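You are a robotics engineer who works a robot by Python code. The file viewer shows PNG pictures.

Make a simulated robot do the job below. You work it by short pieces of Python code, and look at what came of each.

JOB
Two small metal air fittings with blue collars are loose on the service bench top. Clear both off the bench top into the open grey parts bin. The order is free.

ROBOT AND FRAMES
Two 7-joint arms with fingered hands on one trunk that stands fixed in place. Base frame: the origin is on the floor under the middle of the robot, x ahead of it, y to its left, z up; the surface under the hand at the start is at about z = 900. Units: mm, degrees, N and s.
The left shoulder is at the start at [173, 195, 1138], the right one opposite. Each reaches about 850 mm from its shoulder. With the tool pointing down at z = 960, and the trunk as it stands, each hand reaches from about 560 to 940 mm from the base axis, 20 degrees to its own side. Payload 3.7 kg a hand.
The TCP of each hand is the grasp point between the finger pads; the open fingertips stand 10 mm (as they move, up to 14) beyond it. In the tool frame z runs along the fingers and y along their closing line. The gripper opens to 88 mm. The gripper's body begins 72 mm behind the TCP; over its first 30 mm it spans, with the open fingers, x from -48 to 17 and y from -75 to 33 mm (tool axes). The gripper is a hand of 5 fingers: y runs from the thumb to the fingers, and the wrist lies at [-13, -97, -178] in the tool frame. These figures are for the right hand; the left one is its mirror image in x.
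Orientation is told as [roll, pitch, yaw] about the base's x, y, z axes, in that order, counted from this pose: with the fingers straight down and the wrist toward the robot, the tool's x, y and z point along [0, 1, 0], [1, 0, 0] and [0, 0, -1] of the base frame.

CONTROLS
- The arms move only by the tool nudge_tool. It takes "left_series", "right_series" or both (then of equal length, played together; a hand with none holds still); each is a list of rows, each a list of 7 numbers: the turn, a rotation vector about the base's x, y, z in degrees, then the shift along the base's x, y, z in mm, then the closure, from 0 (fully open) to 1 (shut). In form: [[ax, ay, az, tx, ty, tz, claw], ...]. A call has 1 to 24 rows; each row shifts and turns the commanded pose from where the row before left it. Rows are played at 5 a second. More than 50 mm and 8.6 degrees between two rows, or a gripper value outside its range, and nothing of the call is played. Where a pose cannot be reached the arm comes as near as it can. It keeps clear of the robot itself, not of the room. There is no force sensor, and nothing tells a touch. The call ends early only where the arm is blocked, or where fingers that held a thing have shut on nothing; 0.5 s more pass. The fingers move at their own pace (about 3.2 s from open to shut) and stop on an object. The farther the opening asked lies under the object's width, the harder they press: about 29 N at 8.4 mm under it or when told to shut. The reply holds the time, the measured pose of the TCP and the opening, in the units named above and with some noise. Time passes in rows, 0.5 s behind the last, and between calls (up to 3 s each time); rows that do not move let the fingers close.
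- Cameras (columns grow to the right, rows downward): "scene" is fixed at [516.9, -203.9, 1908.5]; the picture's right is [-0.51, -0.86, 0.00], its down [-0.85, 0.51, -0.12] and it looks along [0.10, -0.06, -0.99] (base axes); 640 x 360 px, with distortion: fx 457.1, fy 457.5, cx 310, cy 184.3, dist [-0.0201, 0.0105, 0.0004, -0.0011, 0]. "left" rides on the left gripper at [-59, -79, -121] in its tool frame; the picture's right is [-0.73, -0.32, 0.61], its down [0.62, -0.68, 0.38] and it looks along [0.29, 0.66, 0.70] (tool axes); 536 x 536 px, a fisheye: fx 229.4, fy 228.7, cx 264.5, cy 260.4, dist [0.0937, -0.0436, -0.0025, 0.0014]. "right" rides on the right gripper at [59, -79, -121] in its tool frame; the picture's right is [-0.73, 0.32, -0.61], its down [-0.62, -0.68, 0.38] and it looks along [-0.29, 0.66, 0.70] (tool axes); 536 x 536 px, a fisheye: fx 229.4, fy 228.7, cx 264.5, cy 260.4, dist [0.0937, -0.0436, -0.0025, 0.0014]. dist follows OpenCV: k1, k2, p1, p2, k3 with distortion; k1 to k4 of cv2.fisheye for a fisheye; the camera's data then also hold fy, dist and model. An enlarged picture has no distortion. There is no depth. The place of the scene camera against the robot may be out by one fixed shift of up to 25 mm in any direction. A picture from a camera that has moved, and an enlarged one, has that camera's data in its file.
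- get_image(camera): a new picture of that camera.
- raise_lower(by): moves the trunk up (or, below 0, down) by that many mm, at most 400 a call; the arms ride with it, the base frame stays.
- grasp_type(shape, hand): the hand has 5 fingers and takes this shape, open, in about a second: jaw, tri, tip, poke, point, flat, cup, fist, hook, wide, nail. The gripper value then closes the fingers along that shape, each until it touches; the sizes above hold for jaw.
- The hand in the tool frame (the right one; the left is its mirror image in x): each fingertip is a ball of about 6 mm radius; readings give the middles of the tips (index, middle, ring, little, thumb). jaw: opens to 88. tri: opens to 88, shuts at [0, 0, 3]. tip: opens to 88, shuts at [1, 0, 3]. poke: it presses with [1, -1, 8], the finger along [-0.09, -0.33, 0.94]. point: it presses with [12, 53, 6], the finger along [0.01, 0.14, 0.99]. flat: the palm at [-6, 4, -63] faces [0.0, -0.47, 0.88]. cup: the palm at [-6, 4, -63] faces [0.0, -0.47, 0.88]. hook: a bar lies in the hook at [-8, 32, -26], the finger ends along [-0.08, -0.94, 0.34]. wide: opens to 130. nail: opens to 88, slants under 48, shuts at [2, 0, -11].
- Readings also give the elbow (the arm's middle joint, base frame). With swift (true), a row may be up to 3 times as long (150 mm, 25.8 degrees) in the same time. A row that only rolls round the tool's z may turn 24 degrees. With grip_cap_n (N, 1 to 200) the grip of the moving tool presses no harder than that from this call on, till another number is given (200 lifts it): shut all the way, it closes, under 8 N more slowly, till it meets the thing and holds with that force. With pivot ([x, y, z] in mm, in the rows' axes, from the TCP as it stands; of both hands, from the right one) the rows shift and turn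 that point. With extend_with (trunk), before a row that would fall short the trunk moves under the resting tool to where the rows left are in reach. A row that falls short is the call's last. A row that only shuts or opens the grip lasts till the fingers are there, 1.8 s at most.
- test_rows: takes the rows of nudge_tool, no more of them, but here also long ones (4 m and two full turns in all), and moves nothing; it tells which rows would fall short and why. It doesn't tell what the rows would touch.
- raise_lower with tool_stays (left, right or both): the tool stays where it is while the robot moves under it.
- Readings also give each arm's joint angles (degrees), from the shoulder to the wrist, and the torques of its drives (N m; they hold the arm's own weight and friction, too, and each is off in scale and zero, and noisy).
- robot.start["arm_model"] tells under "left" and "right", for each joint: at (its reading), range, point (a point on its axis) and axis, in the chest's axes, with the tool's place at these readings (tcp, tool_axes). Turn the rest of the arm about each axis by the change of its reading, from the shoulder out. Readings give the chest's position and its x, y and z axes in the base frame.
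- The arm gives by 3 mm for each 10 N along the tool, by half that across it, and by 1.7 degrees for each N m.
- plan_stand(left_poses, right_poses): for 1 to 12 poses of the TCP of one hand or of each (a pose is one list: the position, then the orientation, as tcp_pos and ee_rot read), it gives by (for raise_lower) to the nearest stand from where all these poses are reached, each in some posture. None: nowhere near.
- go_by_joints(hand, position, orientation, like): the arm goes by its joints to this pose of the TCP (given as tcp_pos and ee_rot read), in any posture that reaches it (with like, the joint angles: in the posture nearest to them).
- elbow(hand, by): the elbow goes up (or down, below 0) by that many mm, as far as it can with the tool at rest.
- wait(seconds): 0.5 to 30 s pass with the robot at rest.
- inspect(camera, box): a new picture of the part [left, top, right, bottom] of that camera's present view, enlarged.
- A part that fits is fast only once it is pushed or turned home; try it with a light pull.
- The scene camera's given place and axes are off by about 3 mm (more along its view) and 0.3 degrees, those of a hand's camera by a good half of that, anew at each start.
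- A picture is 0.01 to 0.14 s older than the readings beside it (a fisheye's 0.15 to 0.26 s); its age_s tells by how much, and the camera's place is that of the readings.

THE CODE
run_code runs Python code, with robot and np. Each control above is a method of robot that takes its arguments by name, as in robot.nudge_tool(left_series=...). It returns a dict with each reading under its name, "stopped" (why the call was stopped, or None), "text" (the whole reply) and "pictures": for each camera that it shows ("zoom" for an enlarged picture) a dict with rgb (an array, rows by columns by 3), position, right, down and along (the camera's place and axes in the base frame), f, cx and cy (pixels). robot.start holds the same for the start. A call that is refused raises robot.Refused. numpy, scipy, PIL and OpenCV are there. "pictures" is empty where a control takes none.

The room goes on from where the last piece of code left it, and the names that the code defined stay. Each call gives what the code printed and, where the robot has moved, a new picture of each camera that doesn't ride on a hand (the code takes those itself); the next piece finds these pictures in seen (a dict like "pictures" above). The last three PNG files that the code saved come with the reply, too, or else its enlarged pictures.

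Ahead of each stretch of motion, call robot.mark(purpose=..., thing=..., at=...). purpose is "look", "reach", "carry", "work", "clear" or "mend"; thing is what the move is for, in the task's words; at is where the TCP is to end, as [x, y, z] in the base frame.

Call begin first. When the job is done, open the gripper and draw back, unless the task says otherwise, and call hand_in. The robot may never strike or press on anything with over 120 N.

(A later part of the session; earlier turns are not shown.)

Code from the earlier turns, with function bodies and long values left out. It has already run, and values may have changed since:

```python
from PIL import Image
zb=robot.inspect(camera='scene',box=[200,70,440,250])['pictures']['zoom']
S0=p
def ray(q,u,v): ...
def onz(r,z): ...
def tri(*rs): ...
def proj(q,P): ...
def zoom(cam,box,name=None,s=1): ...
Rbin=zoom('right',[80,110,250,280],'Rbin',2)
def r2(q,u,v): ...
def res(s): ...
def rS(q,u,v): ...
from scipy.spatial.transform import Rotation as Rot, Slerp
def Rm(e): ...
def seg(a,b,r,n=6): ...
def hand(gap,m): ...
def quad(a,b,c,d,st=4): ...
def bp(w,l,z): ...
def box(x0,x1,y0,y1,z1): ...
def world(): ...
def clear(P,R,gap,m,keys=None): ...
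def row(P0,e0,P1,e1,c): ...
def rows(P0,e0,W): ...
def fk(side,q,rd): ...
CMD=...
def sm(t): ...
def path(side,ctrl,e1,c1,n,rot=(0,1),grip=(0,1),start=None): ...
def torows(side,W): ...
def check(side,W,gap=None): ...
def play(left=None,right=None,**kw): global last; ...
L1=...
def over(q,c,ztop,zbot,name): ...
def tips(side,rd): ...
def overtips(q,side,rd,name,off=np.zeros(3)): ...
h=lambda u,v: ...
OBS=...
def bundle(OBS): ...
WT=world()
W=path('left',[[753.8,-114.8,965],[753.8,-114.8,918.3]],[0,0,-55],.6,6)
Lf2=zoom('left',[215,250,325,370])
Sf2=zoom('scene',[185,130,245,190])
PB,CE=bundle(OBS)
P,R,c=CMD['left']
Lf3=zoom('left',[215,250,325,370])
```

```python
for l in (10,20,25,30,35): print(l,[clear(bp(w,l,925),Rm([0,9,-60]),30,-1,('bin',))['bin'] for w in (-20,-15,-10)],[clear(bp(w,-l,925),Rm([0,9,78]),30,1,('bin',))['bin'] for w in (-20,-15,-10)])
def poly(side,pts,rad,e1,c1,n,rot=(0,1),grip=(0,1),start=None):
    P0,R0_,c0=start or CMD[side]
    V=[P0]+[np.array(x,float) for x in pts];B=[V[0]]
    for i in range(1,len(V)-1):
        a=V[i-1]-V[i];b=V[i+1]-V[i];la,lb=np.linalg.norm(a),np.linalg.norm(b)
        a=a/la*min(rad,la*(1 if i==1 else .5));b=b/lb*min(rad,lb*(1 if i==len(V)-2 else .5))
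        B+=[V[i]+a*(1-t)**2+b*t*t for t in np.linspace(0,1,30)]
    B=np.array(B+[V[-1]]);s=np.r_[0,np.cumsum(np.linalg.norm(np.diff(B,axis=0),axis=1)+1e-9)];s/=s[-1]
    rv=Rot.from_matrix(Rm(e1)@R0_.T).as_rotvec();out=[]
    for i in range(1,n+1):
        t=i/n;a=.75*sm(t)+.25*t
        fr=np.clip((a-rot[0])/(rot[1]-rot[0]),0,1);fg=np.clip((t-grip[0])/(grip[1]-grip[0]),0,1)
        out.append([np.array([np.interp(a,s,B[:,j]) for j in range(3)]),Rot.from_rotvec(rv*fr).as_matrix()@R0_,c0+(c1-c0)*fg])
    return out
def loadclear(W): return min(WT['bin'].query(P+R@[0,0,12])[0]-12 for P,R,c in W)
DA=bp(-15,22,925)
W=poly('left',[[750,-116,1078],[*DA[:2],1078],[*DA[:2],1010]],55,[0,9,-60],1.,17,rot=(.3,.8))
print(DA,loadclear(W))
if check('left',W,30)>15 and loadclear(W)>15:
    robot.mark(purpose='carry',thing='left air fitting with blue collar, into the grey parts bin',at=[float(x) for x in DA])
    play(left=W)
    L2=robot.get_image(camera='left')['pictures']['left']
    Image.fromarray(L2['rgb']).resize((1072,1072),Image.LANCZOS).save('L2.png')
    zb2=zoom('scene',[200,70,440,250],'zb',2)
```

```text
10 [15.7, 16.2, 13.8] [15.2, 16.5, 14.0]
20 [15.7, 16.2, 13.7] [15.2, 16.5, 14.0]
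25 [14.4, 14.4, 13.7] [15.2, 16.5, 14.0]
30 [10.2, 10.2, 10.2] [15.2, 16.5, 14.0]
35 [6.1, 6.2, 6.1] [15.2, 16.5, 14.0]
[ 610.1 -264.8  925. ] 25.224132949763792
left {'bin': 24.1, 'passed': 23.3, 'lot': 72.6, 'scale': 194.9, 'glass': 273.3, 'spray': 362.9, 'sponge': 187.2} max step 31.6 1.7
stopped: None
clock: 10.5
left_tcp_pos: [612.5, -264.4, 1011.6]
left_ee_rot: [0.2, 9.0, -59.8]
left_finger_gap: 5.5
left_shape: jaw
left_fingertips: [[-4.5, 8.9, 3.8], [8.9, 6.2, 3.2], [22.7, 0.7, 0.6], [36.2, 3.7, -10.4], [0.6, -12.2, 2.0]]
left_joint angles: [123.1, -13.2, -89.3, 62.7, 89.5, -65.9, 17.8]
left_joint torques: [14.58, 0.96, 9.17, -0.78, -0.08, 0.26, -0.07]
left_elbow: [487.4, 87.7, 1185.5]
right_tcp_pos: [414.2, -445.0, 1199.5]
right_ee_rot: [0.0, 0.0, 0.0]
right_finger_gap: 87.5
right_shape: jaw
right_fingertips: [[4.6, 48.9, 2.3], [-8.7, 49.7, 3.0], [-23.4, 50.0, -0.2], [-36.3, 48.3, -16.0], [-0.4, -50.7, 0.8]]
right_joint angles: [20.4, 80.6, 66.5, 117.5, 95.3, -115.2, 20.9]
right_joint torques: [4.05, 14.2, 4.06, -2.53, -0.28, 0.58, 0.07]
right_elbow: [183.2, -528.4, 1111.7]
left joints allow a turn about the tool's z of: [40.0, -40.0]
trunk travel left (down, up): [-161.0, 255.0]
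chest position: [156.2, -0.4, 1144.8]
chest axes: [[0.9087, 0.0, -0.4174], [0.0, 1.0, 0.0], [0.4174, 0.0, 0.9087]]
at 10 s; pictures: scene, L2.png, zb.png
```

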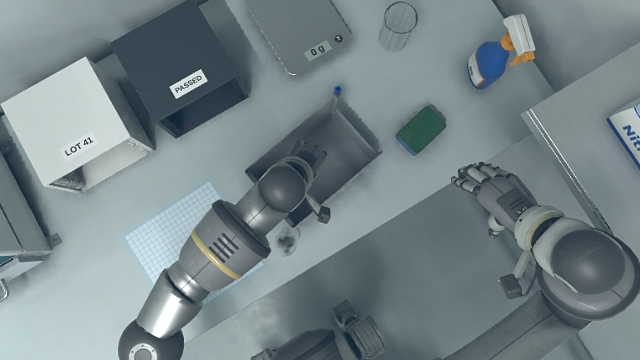

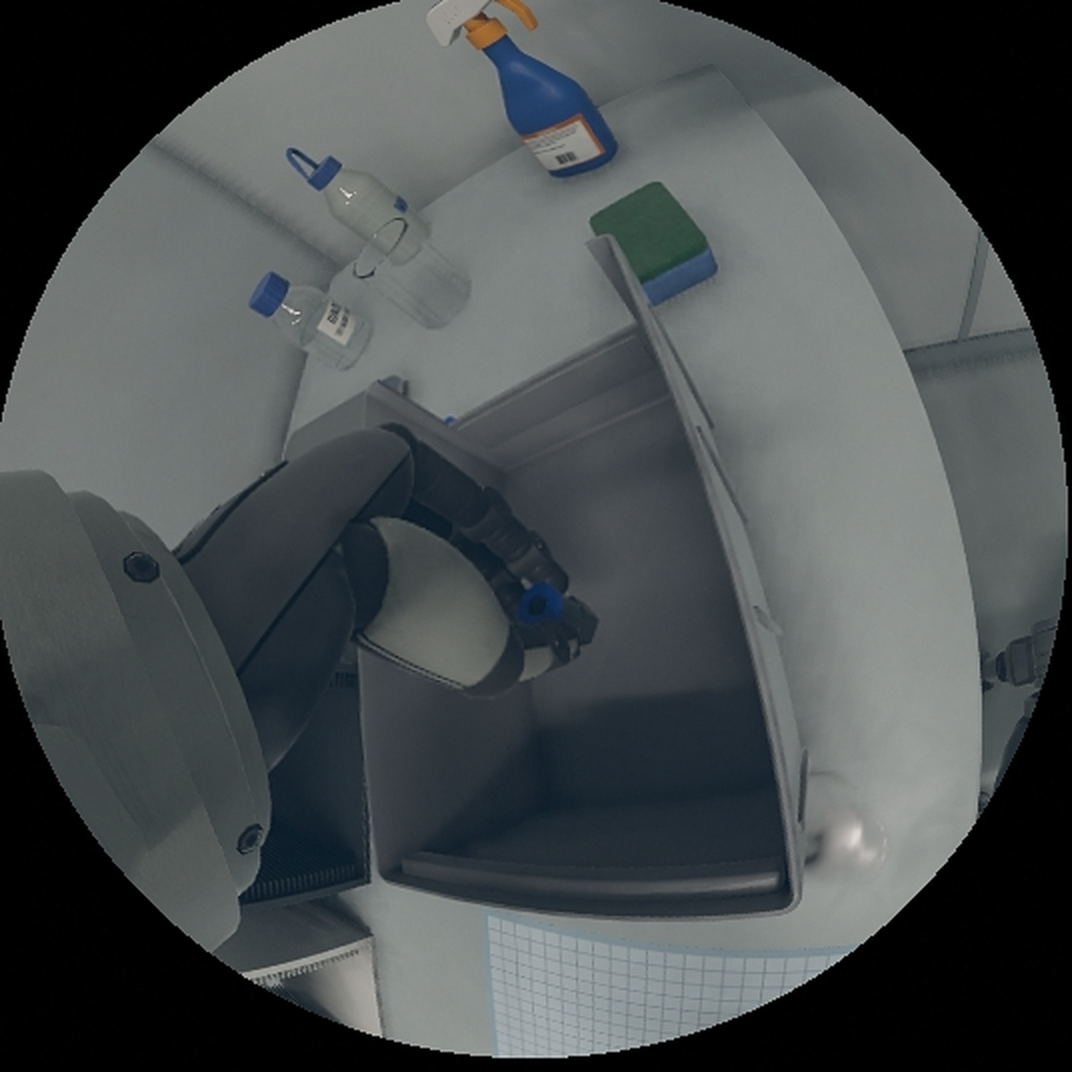

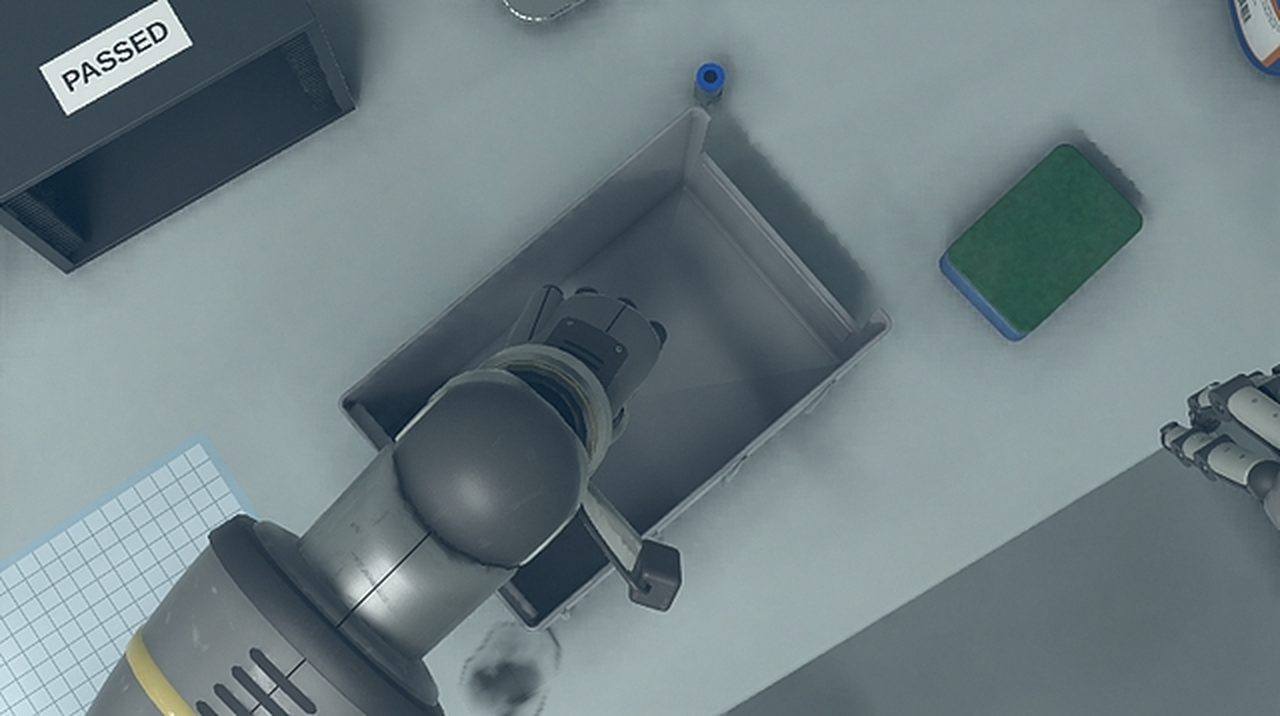

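```python
O2=OBS+[('fl','L',L2,h(504,470),8),('fl','L',L1,h(705,262),8),('fl','R',Rbin,h(889,772),4),('fl','S',zb,h(685,185),2),('NL','L',L2,h(799,909),15),('FL','L',L2,h(379,880),15),('NR','L',L2,h(609,235),15),('FR','L',L2,h(370,388),15)]
PB2,CE2=bundle(O2)
Lf4=zoom('left',[215,250,325,370]);overtips(Lf4,'left',last,'Lf')
W=path('left',[[DA[0]-1.5,DA[1]-2,924.8]],[0,9,-60],1.,7);check('left',W,30)
print(robot.test_rows(left_series=torows('left',W))['text'])
```

```text
cost 16.9
[[ 3.41 12.48  5.5  -0.05  0.06  0.14]
 [-0.34  0.13  6.24 -0.02 -0.13 -0.01]
 [ 1.51  0.01 -1.93  0.08  0.07  0.01]]
{'A': array([ 754.7, -114.3,  927.3]), 'B': array([ 755.2, -422.2,  924.5]), 'FL': array([ 682.1, -159.3, 1023.4]), 'FR': array([ 718. , -386.1, 1025.1]), 'NL': array([ 538.1, -183.4, 1025.1]), 'NR': array([ 576.8, -410. , 1022.9]), 'fl': array([ 713.5, -381.5,  905.5]), 'mFL': array([715.5, 141.4, 901.2]), 'mFR': array([726.5, -74.9, 901.6]), 'mNR': array([509.7, -86. , 901.4])}
left {'bin': 17.0, 'passed': 169.7, 'lot': 278.9, 'scale': 166.0, 'glass': 272.1, 'spray': 360.9, 'sponge': 156.9} max step 16.6 0.0
every row is in reach
left fingertips at the last pose, as now bent (base frame): [[609.0, -276.0, 921.0], [621.0, -266.0, 922.0], [630.0, -256.0, 926.0], [643.0, -253.0, 937.0], [604.0, -255.0, 926.0]]
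at 10 s; pictures: scene, Lf.png
```

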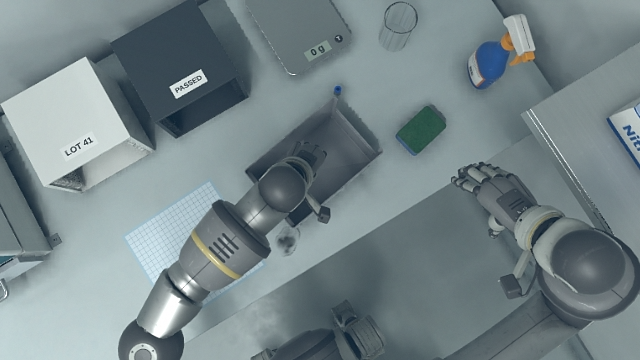

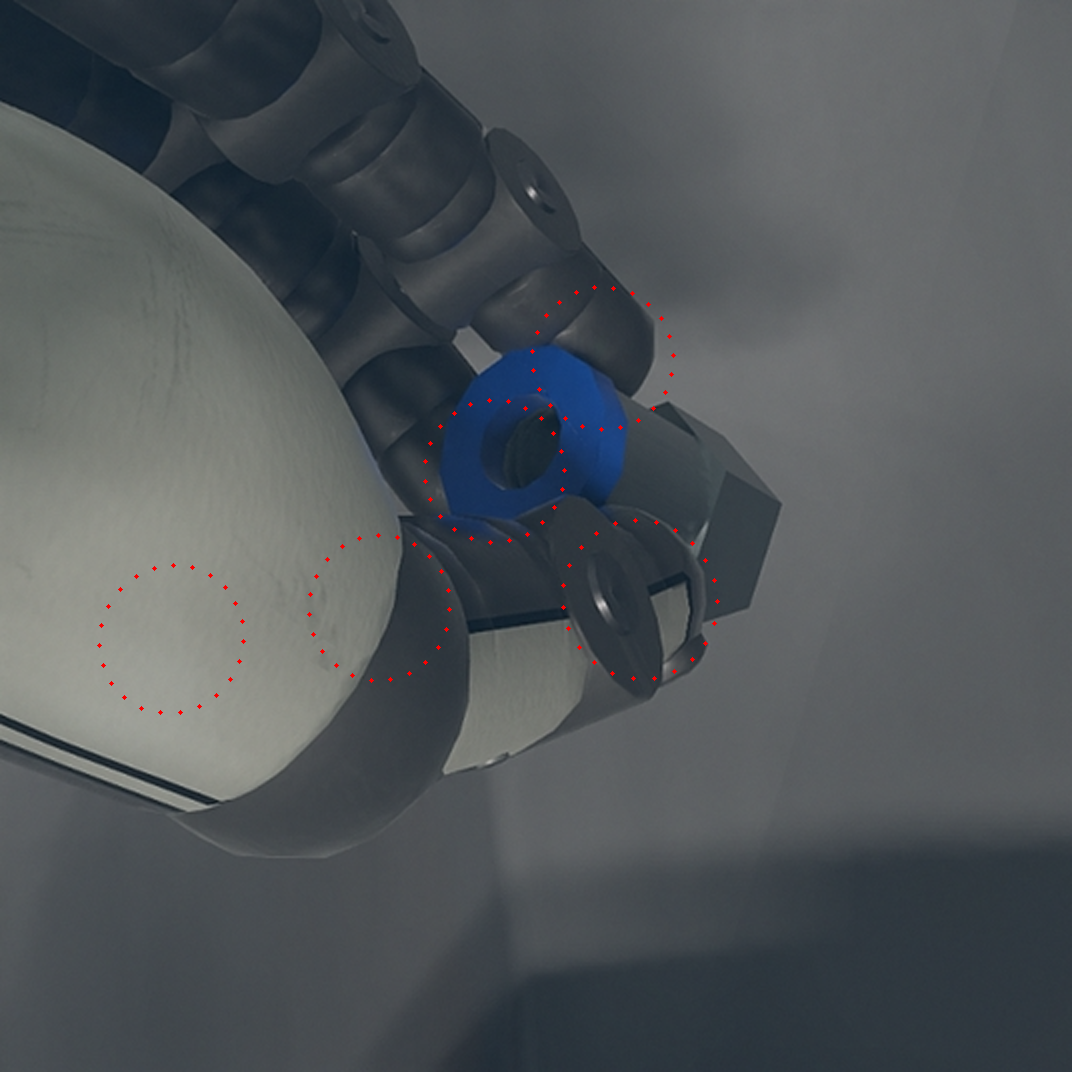

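```python
W=path('left',[[DA[0]-1.5,DA[1]-2,923.8]],[0,9,-60],1.,7)
r=play(left=W)
if r['stopped'] is None:
    P,R,c=CMD['left']
    robot.mark(purpose='clear',thing='left air fitting with blue collar',at=[float(x) for x in P])
    play(left=[[P,R,.6]])
Lf5=zoom('left',[195,220,355,390],'Lf',2)
zb2=zoom('scene',[200,70,440,250],'zb',2)
```

```text
stopped: None
clock: 12.4
left_tcp_pos: [609.8, -265.3, 925.9]
left_ee_rot: [0.2, 8.9, -59.8]
left_finger_gap: 5.5
left_shape: jaw
left_fingertips: [[-4.5, 8.9, 3.8], [8.9, 6.2, 3.2], [22.7, 0.7, 0.6], [36.2, 3.7, -10.4], [0.6, -12.2, 2.0]]
left_joint angles: [113.8, -12.7, -92.8, 65.0, 80.8, -60.8, 20.6]
left_joint torques: [14.02, -0.13, 9.1, 0.39, -0.08, 0.23, -0.06]
left_elbow: [490.9, 90.3, 1130.8]
right_tcp_pos: [414.1, -445.0, 1199.6]
right_ee_rot: [0.0, 0.0, 0.0]
right_finger_gap: 87.5
right_shape: jaw
right_fingertips: [[4.6, 48.9, 2.3], [-8.7, 49.7, 3.0], [-23.4, 50.0, -0.2], [-36.3, 48.3, -16.0], [-0.4, -50.7, 0.8]]
right_joint angles: [20.4, 80.6, 66.5, 117.5, 95.3, -115.2, 20.9]
right_joint torques: [3.79, 13.87, 3.99, -2.59, -0.3, 0.6, 0.07]
right_elbow: [183.2, -528.4, 1111.7]
left joints allow a turn about the tool's z of: [40.0, -50.0]
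trunk travel left (down, up): [-161.0, 255.0]
chest position: [156.1, -0.4, 1144.8]
chest axes: [[0.9087, 0.0, -0.4174], [0.0, 1.0, 0.0], [0.4174, 0.0, 0.9087]]
stopped: None
clock: 14.0
left_tcp_pos: [609.9, -265.0, 925.5]
left_ee_rot: [0.2, 9.0, -59.8]
left_finger_gap: 35.0
left_shape: jaw
left_fingertips: [[-4.7, 24.0, 3.5], [10.0, 23.2, 3.0], [22.2, 24.0, -0.4], [36.0, 25.4, -10.2], [0.6, -23.7, 2.6]]
left_joint angles: [113.8, -12.7, -92.9, 65.0, 80.8, -60.8, 20.6]
left_joint torques: [14.71, -0.68, 9.84, 0.43, -0.03, 0.23, -0.02]
left_elbow: [492.6, 94.1, 1131.4]
right_tcp_pos: [414.1, -445.0, 1199.5]
right_ee_rot: [0.0, 0.0, 0.0]
right_finger_gap: 87.5
right_shape: jaw
right_fingertips: [[4.6, 48.9, 2.3], [-8.7, 49.7, 3.0], [-23.4, 50.0, -0.2], [-36.3, 48.3, -16.0], [-0.4, -50.7, 0.8]]
right_joint angles: [20.4, 80.6, 66.5, 117.5, 95.3, -115.2, 20.9]
right_joint torques: [4.07, 14.04, 4.08, -2.5, -0.27, 0.6, 0.06]
right_elbow: [183.2, -528.4, 1111.7]
left joints allow a turn about the tool's z of: [40.0, -50.0]
trunk travel left (down, up): [-161.0, 255.0]
chest position: [156.2, -0.4, 1144.7]
chest axes: [[0.9086, 0.0, -0.4176], [0.0, 1.0, 0.0], [0.4176, 0.0, 0.9086]]
at 14 s; pictures: scene, Lf.png, zb.png
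```

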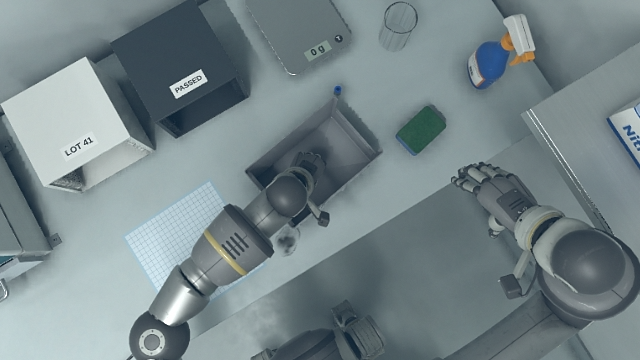

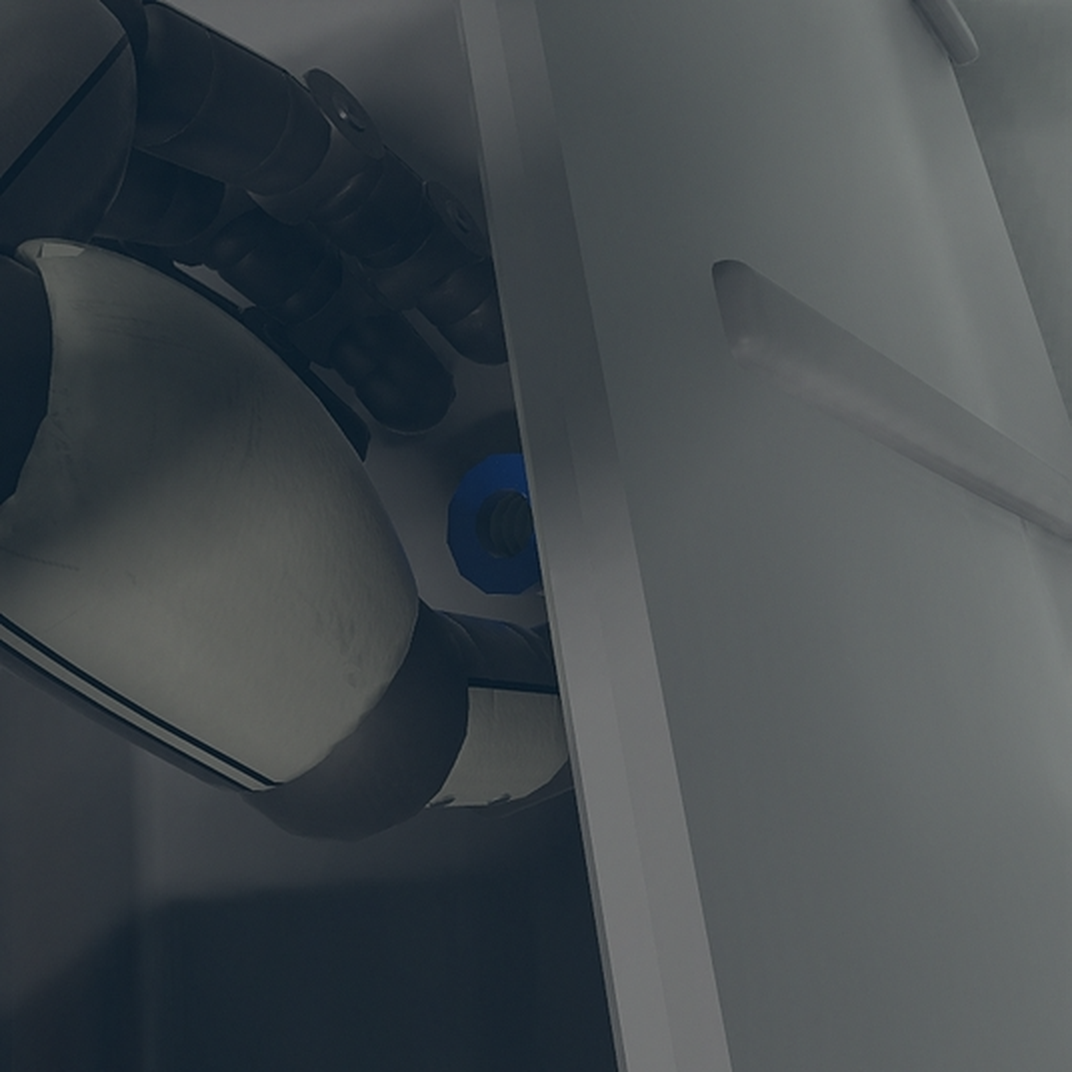

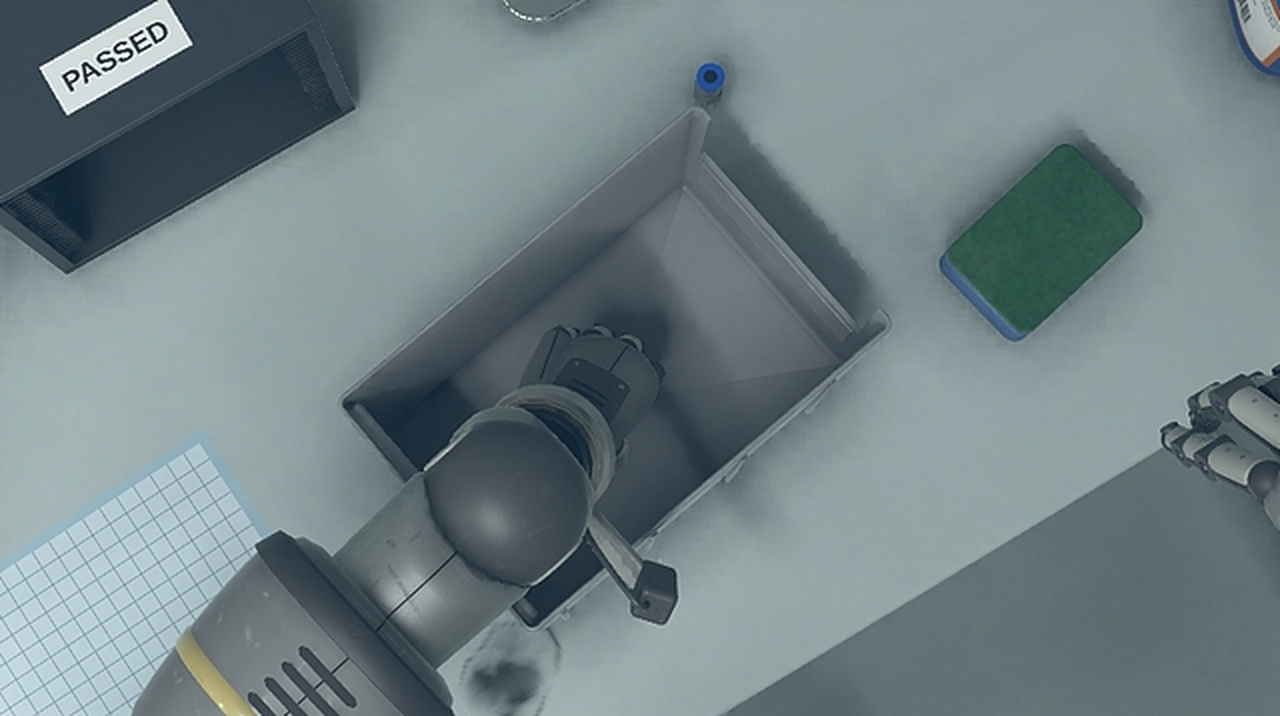

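```python
P,R,c=CMD['left']
WL=poly('left',[[P[0],P[1],1100],[605,-40,1125]],60,[0,5,-35],0.,14,rot=(.4,1),grip=(.5,1))
WR=poly('right',[[758,-436,1110],[755,-423,990]],70,[0,0,50],.55,15,rot=(0,.75),grip=(0,.75))
if check('left',WL)>12 and check('right',WR)>15:
    robot.mark(purpose='clear',thing='grey parts bin',at=[605,-40,1125])
    r=play(left=WL)
    if r['stopped'] is None:
        robot.mark(purpose='reach',thing='right air fitting with blue collar',at=[754,-421,919])
        play(right=WR)
        R1=robot.get_image(camera='right')['pictures']['right']
        Image.fromarray(R1['rgb']).resize((1072,1072),Image.LANCZOS).save('R1.png')
        u,v=proj(R1,[755,-422,915])[0]
        RB1=zoom('right',[u-40,v-40,u+40,v+40],'RB1')
        zb2=zoom('scene',[240,40,480,220],'zb',2)
```

```text
left {'bin': 21.6, 'passed': 170.7, 'lot': 184.4, 'scale': 165.6, 'glass': 269.5, 'spray': 358.7, 'sponge': 156.0} max step 37.4 4.1
right {'bin': 42.9, 'passed': 139.5, 'lot': 359.2, 'scale': 62.4, 'glass': 81.2, 'spray': 143.6, 'sponge': 121.3} max step 41.8 6.1
stopped: None
clock: 17.2
left_tcp_pos: [606.4, -38.8, 1124.6]
left_ee_rot: [0.2, 5.0, -34.9]
left_finger_gap: 78.0
left_shape: jaw
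left_fingertips: [[-5.0, 46.1, 2.6], [9.5, 46.0, 3.0], [22.8, 46.1, 0.7], [36.4, 43.7, -13.9], [0.2, -46.0, 2.5]]
left_joint angles: [136.0, 25.1, -85.8, 102.2, 89.2, -75.7, 45.6]
left_joint torques: [13.11, -0.78, 10.28, -2.33, -0.13, 0.17, -0.07]
left_elbow: [464.7, 307.6, 1254.2]
right_tcp_pos: [414.1, -445.0, 1199.4]
right_ee_rot: [0.0, 0.0, 0.0]
right_finger_gap: 87.5
right_shape: jaw
right_fingertips: [[4.6, 48.9, 2.3], [-8.7, 49.7, 3.0], [-23.4, 50.0, -0.2], [-36.3, 48.3, -16.0], [-0.4, -50.7, 0.8]]
right_joint angles: [20.4, 80.5, 66.4, 117.5, 95.3, -115.2, 20.9]
right_joint torques: [3.98, 14.06, 4.12, -2.54, -0.3, 0.59, 0.07]
right_elbow: [183.2, -528.4, 1111.7]
left joints allow a turn about the tool's z of: [120.0, -110.0]
trunk travel left (down, up): [-161.0, 255.0]
chest position: [155.8, -0.4, 1145.1]
chest axes: [[0.9091, 0.0, -0.4165], [0.0, 1.0, 0.0], [0.4165, 0.0, 0.9091]]
stopped: None
clock: 20.7
left_tcp_pos: [606.7, -40.2, 1124.8]
left_ee_rot: [0.2, 5.0, -35.1]
left_finger_gap: 82.6
left_shape: jaw
left_fingertips: [[-4.8, 49.3, 2.2], [9.1, 50.0, 2.2], [23.3, 51.1, 0.4], [35.4, 48.3, -16.6], [0.3, -50.5, 1.4]]
left_joint angles: [136.0, 25.0, -85.8, 102.1, 89.3, -75.7, 45.6]
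left_joint torques: [13.71, -0.55, 10.54, -1.96, -0.19, 0.17, -0.04]
left_elbow: [461.9, 309.8, 1256.3]
right_tcp_pos: [755.0, -424.2, 987.9]
right_ee_rot: [-0.3, 0.0, 50.0]
right_finger_gap: 38.9
right_shape: jaw
right_fingertips: [[4.8, 26.0, 2.9], [-8.7, 25.5, 2.3], [-22.8, 26.4, 0.3], [-36.2, 27.4, -10.6], [0.6, -26.0, 3.3]]
right_joint angles: [-50.4, 129.9, 61.2, 45.1, 142.4, -67.2, -66.8]
right_joint torques: [15.07, 3.06, 5.51, -3.9, 0.55, 0.34, 0.08]
right_elbow: [401.7, -432.8, 1182.9]
right joints allow a turn about the tool's z of: [150.0, -10.0]
trunk travel left (down, up): [-161.0, 255.0]
chest position: [156.1, -0.5, 1145.0]
chest axes: [[0.909, 0.0, -0.4167], [0.0, 1.0, 0.0001], [0.4167, -0.0001, 0.909]]
at 21 s; pictures: scene, R1.png, RB1.png, zb.png
```

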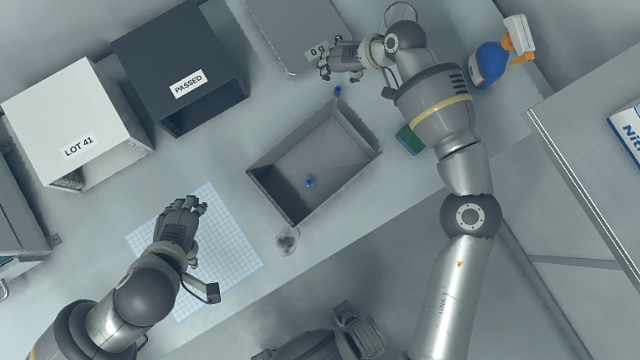

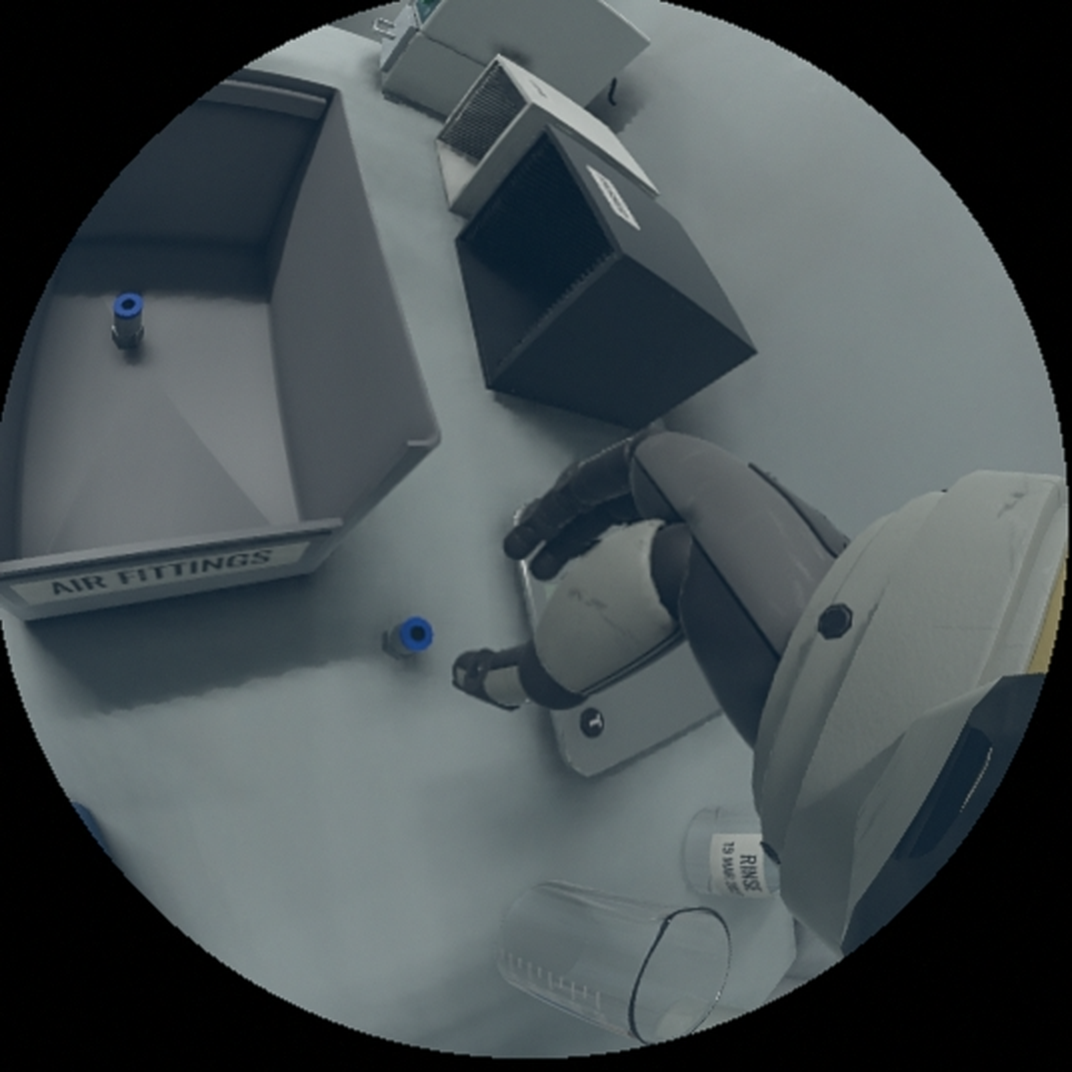

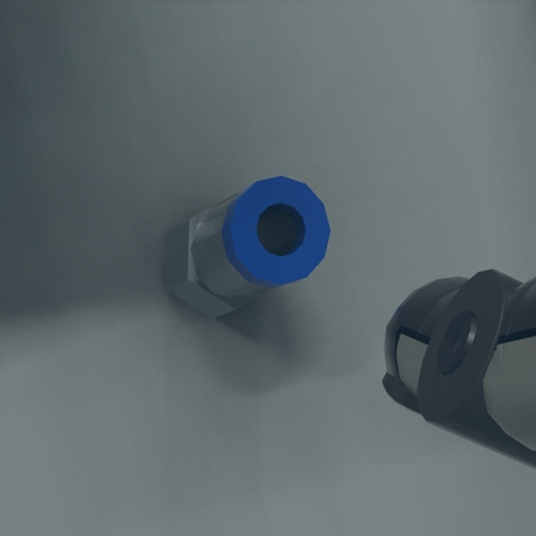

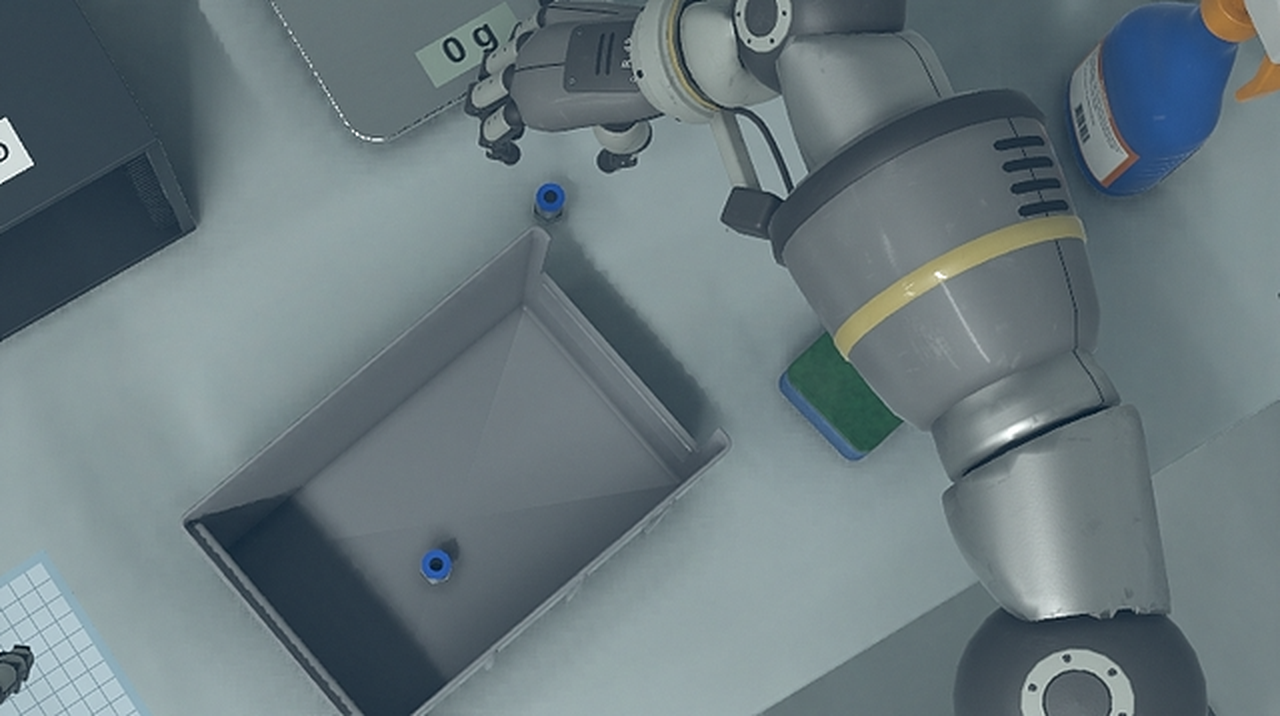

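```python
O3=O2+[('B','R',RB1,(281,228),1),('A2','R',R1,h(128,304),3),('A2','S',zb2,h(436,565),1),('FR','R',R1,h(439,441),15),('FL','R',R1,h(334,88),10)]
PB3,CE3=bundle(O3)
B=PB3['B'];G=B+Rm([0,0,50])@[1.5,0,0];G[2]=921
print(G)
W=path('right',[[G[0],G[1]+1,965],[G[0],G[1]+1,921]],[0,0,50],.6,6);check('right',W)
for yaw in (65,72,78):
    DB=bp(-15,-42,926)
    print(yaw,DB,[clear(bp(w,-42,926),Rm([3,10,yaw]),30,1,('bin',))['bin'] for w in (-25,-20,-15,-10)])
    print(robot.test_rows(right_series=rows(CMD['right'][0],[0,0,50],[(G,[0,0,50],.6),([G[0],G[1],1078],[0,0,50],.6),([*DB[:2],1078],[3,10,yaw],.6),(DB,[3,10,yaw],.6)]))['text'])
```

```text
cost 26.7
[[ 4.42 12.51  7.79 -0.09  0.03  0.22]
 [ 0.87 -0.29  6.34 -0.04 -0.11  0.14]
 [ 3.42  1.16 -1.67  0.05 -0.13 -0.05]]
{'A': array([ 753.7, -114.8,  926.6]), 'A2': array([ 609.6, -261.6,  925. ]), 'B': array([ 753.2, -422. ,  923.7]), 'FL': array([ 681. , -160. , 1022.3]), 'FR': array([ 717. , -387. , 1023.7]), 'NL': array([ 537.4, -183.8, 1024.6]), 'NR': array([ 575.9, -410.5, 1022.1]), 'fl': array([ 712.4, -381.9,  904.5]), 'mFL': array([714.5, 140.9, 901. ]), 'mFR': array([725.6, -75.3, 901. ]), 'mNR': array([508.8, -86.2, 900.3])}
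[ 752.1 -421.   921. ]
right {'bin': 27.2, 'passed': 139.3, 'lot': 358.1, 'scale': 20.3, 'glass': 56.2, 'spray': 142.9, 'sponge': 94.8} max step 15.4 0.0
65 [ 620.6 -327.9  926. ] [9.4, 14.2, 15.5, 10.6]
every row is in reach
right fingertips at the last pose, as now bent (base frame): [[627.0, -302.0, 920.0], [640.0, -308.0, 919.0], [653.0, -313.0, 921.0], [667.0, -316.0, 930.0], [610.0, -351.0, 928.0]]
72 [ 620.6 -327.9  926. ] [13.1, 18.0, 17.9, 12.9]
every row is in reach
right fingertips at the last pose, as now bent (base frame): [[624.0, -302.0, 920.0], [637.0, -306.0, 919.0], [651.0, -309.0, 921.0], [665.0, -311.0, 930.0], [613.0, -352.0, 928.0]]
78 [ 620.6 -327.9  926. ] [16.3, 19.7, 17.7, 14.6]
every row is in reach
right fingertips at the last pose, as now bent (base frame): [[621.0, -301.0, 920.0], [635.0, -304.0, 919.0], [649.0, -306.0, 921.0], [663.0, -306.0, 930.0], [616.0, -353.0, 928.0]]
at 21 s; pictures: scene
```

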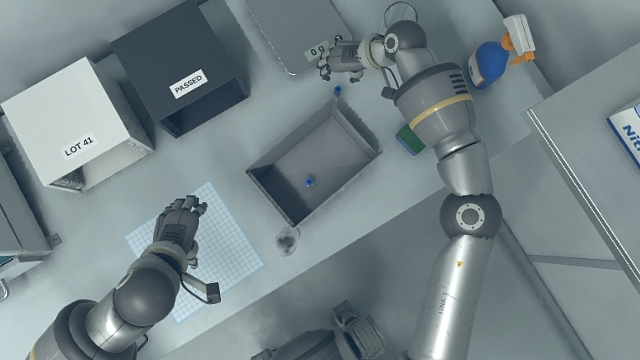

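```python
W=path('right',[[G[0],G[1]+.8,965],[G[0],G[1]+.8,920.5]],[0,0,50],.6,6)
play(right=W)
Rf=zoom('right',[204,250,314,370]);overtips(Rf,'right',last,'Rf')
Sf3=zoom('scene',[307,55,377,115]);overtips(Sf3,'right',last,'Sf',np.array([S0['right'],S0['down'],S0['along']]).T@CE3[0,:3])
```

```text
stopped: None
clock: 22.3
left_tcp_pos: [606.6, -40.0, 1125.0]
left_ee_rot: [0.2, 5.0, -35.1]
left_finger_gap: 82.6
left_shape: jaw
left_fingertips: [[-4.8, 49.3, 2.2], [9.1, 50.0, 2.2], [23.3, 51.1, 0.4], [35.4, 48.3, -16.6], [0.3, -51.4, 1.1]]
left_joint angles: [136.0, 25.0, -85.8, 102.1, 89.3, -75.7, 45.6]
left_joint torques: [13.29, -0.03, 10.33, -1.89, -0.18, 0.23, -0.02]
left_elbow: [461.9, 309.8, 1256.3]
right_tcp_pos: [754.0, -420.4, 921.8]
right_ee_rot: [-0.3, 0.0, 50.0]
right_finger_gap: 36.4
right_shape: jaw
right_fingertips: [[5.8, 23.3, 3.4], [-8.9, 23.8, 3.8], [-22.3, 23.9, -0.1], [-36.1, 25.9, -10.3], [0.3, -24.3, 1.6]]
right_joint angles: [-57.7, 129.3, 62.3, 46.7, 144.0, -60.8, -70.2]
right_joint torques: [15.05, 0.78, 5.33, -3.57, 0.51, 0.35, 0.07]
right_elbow: [403.2, -436.7, 1155.8]
right joints allow a turn about the tool's z of: [150.0, -10.0]
trunk travel left (down, up): [-161.0, 255.0]
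chest position: [155.9, -0.4, 1145.1]
chest axes: [[0.9091, 0.0, -0.4165], [0.0, 1.0, 0.0], [0.4165, 0.0, 0.9091]]
at 22 s; pictures: scene, Rf.png, Sf.png
```

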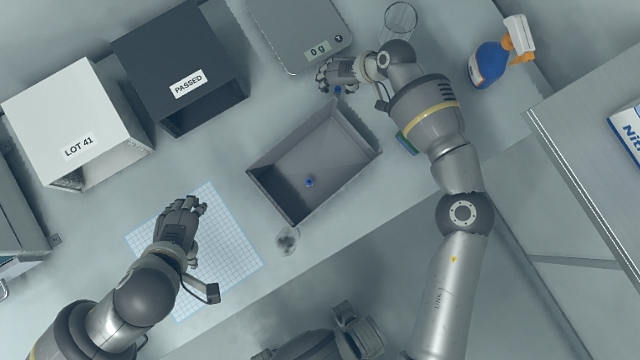

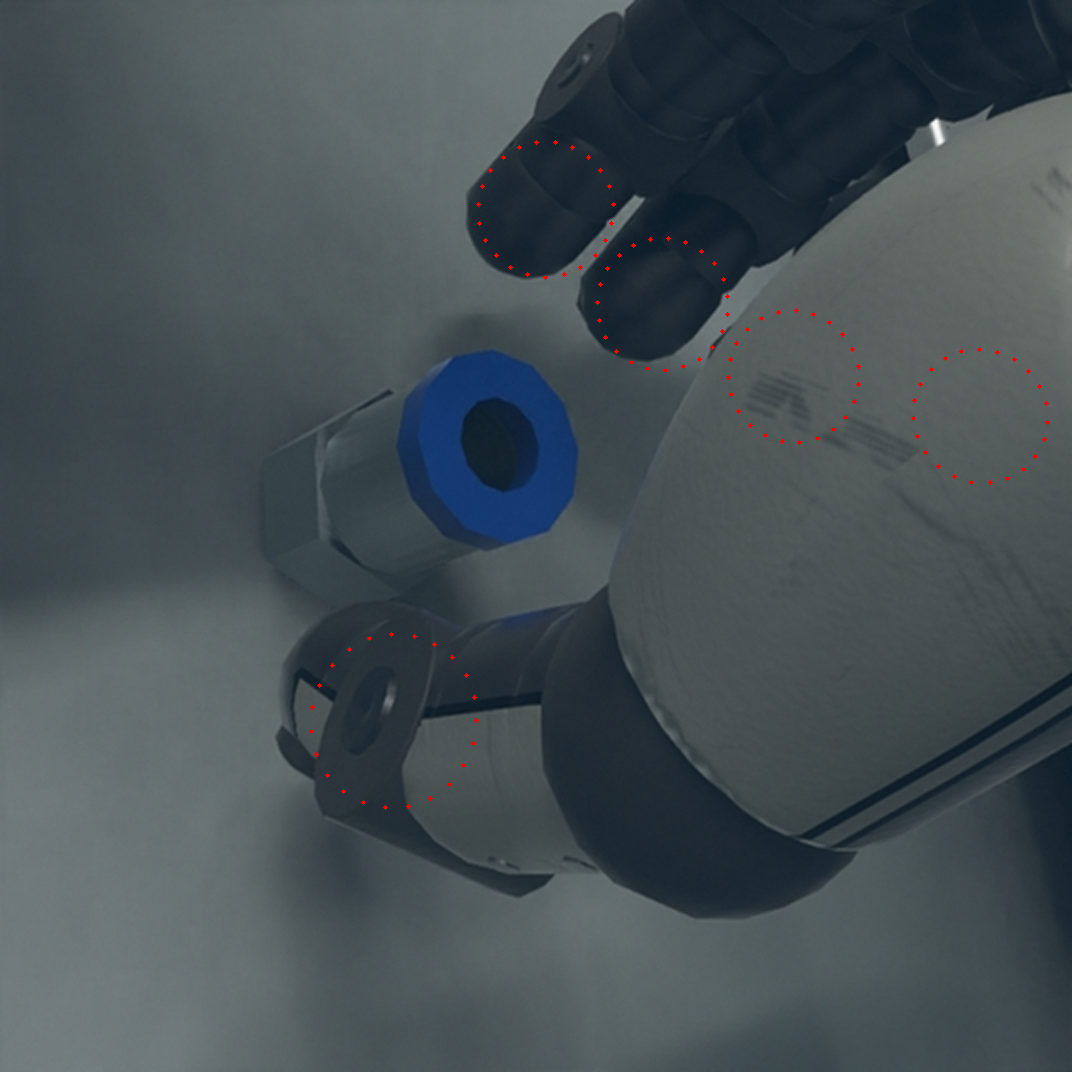

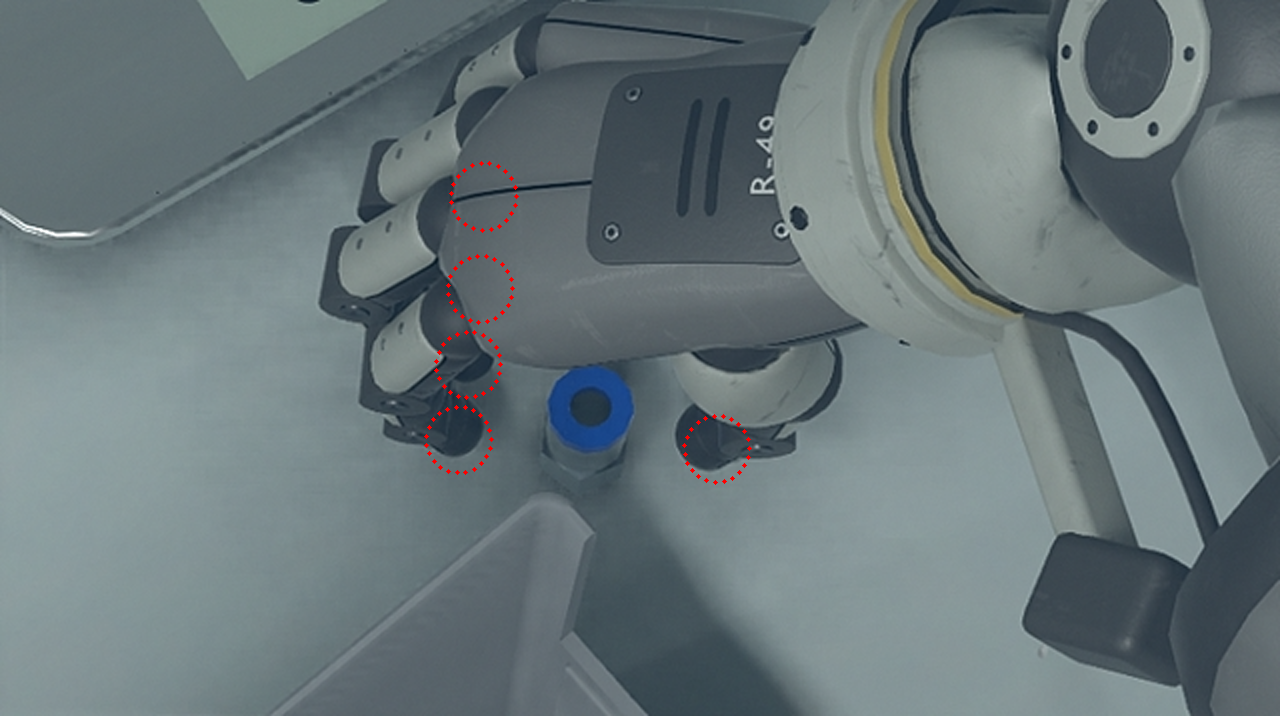

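```python
P,R,c=CMD['right'];P2=P+[-1.8,0,-2.5]
play(right=[[P2,R,.68],[P2,R,1.0]],grip_cap_n=10)
Rf2=zoom('right',[204,250,314,370]);overtips(Rf2,'right',last,'Rf')
Sf4=zoom('scene',[307,55,377,115],'Sf',2)
```

```text
stopped: None
clock: 24.5
left_tcp_pos: [606.4, -40.0, 1125.0]
left_ee_rot: [0.2, 5.0, -35.1]
left_finger_gap: 82.6
left_shape: jaw
left_fingertips: [[-4.8, 49.3, 2.2], [9.1, 50.0, 2.2], [23.3, 51.1, 0.4], [35.4, 48.3, -16.6], [0.3, -51.4, 1.1]]
left_joint angles: [136.0, 25.0, -85.8, 102.1, 89.3, -75.7, 45.6]
left_joint torques: [13.62, -0.21, 10.33, -1.93, -0.21, 0.19, -0.03]
left_elbow: [461.9, 309.8, 1256.3]
right_tcp_pos: [751.1, -419.9, 920.1]
right_ee_rot: [-0.3, 0.0, 50.0]
right_finger_gap: 8.5
right_shape: jaw
right_fingertips: [[6.1, 9.2, 3.2], [-9.3, 10.6, 3.7], [-23.1, 4.0, 0.2], [-36.0, 6.2, -10.5], [0.3, -10.7, 1.9]]
right_joint angles: [-57.5, 128.7, 62.1, 47.8, 143.8, -60.2, -70.0]
right_joint torques: [14.4, 1.08, 5.33, -3.79, 0.46, 0.31, 0.03]
right_elbow: [403.5, -437.8, 1156.3]
right joints allow a turn about the tool's z of: [150.0, -10.0]
trunk travel left (down, up): [-161.0, 255.0]
chest position: [155.8, -0.4, 1145.1]
chest axes: [[0.9092, 0.0, -0.4164], [0.0, 1.0, 0.0], [0.4164, 0.0, 0.9092]]
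at 25 s; pictures: scene, Rf.png, Sf.png
```

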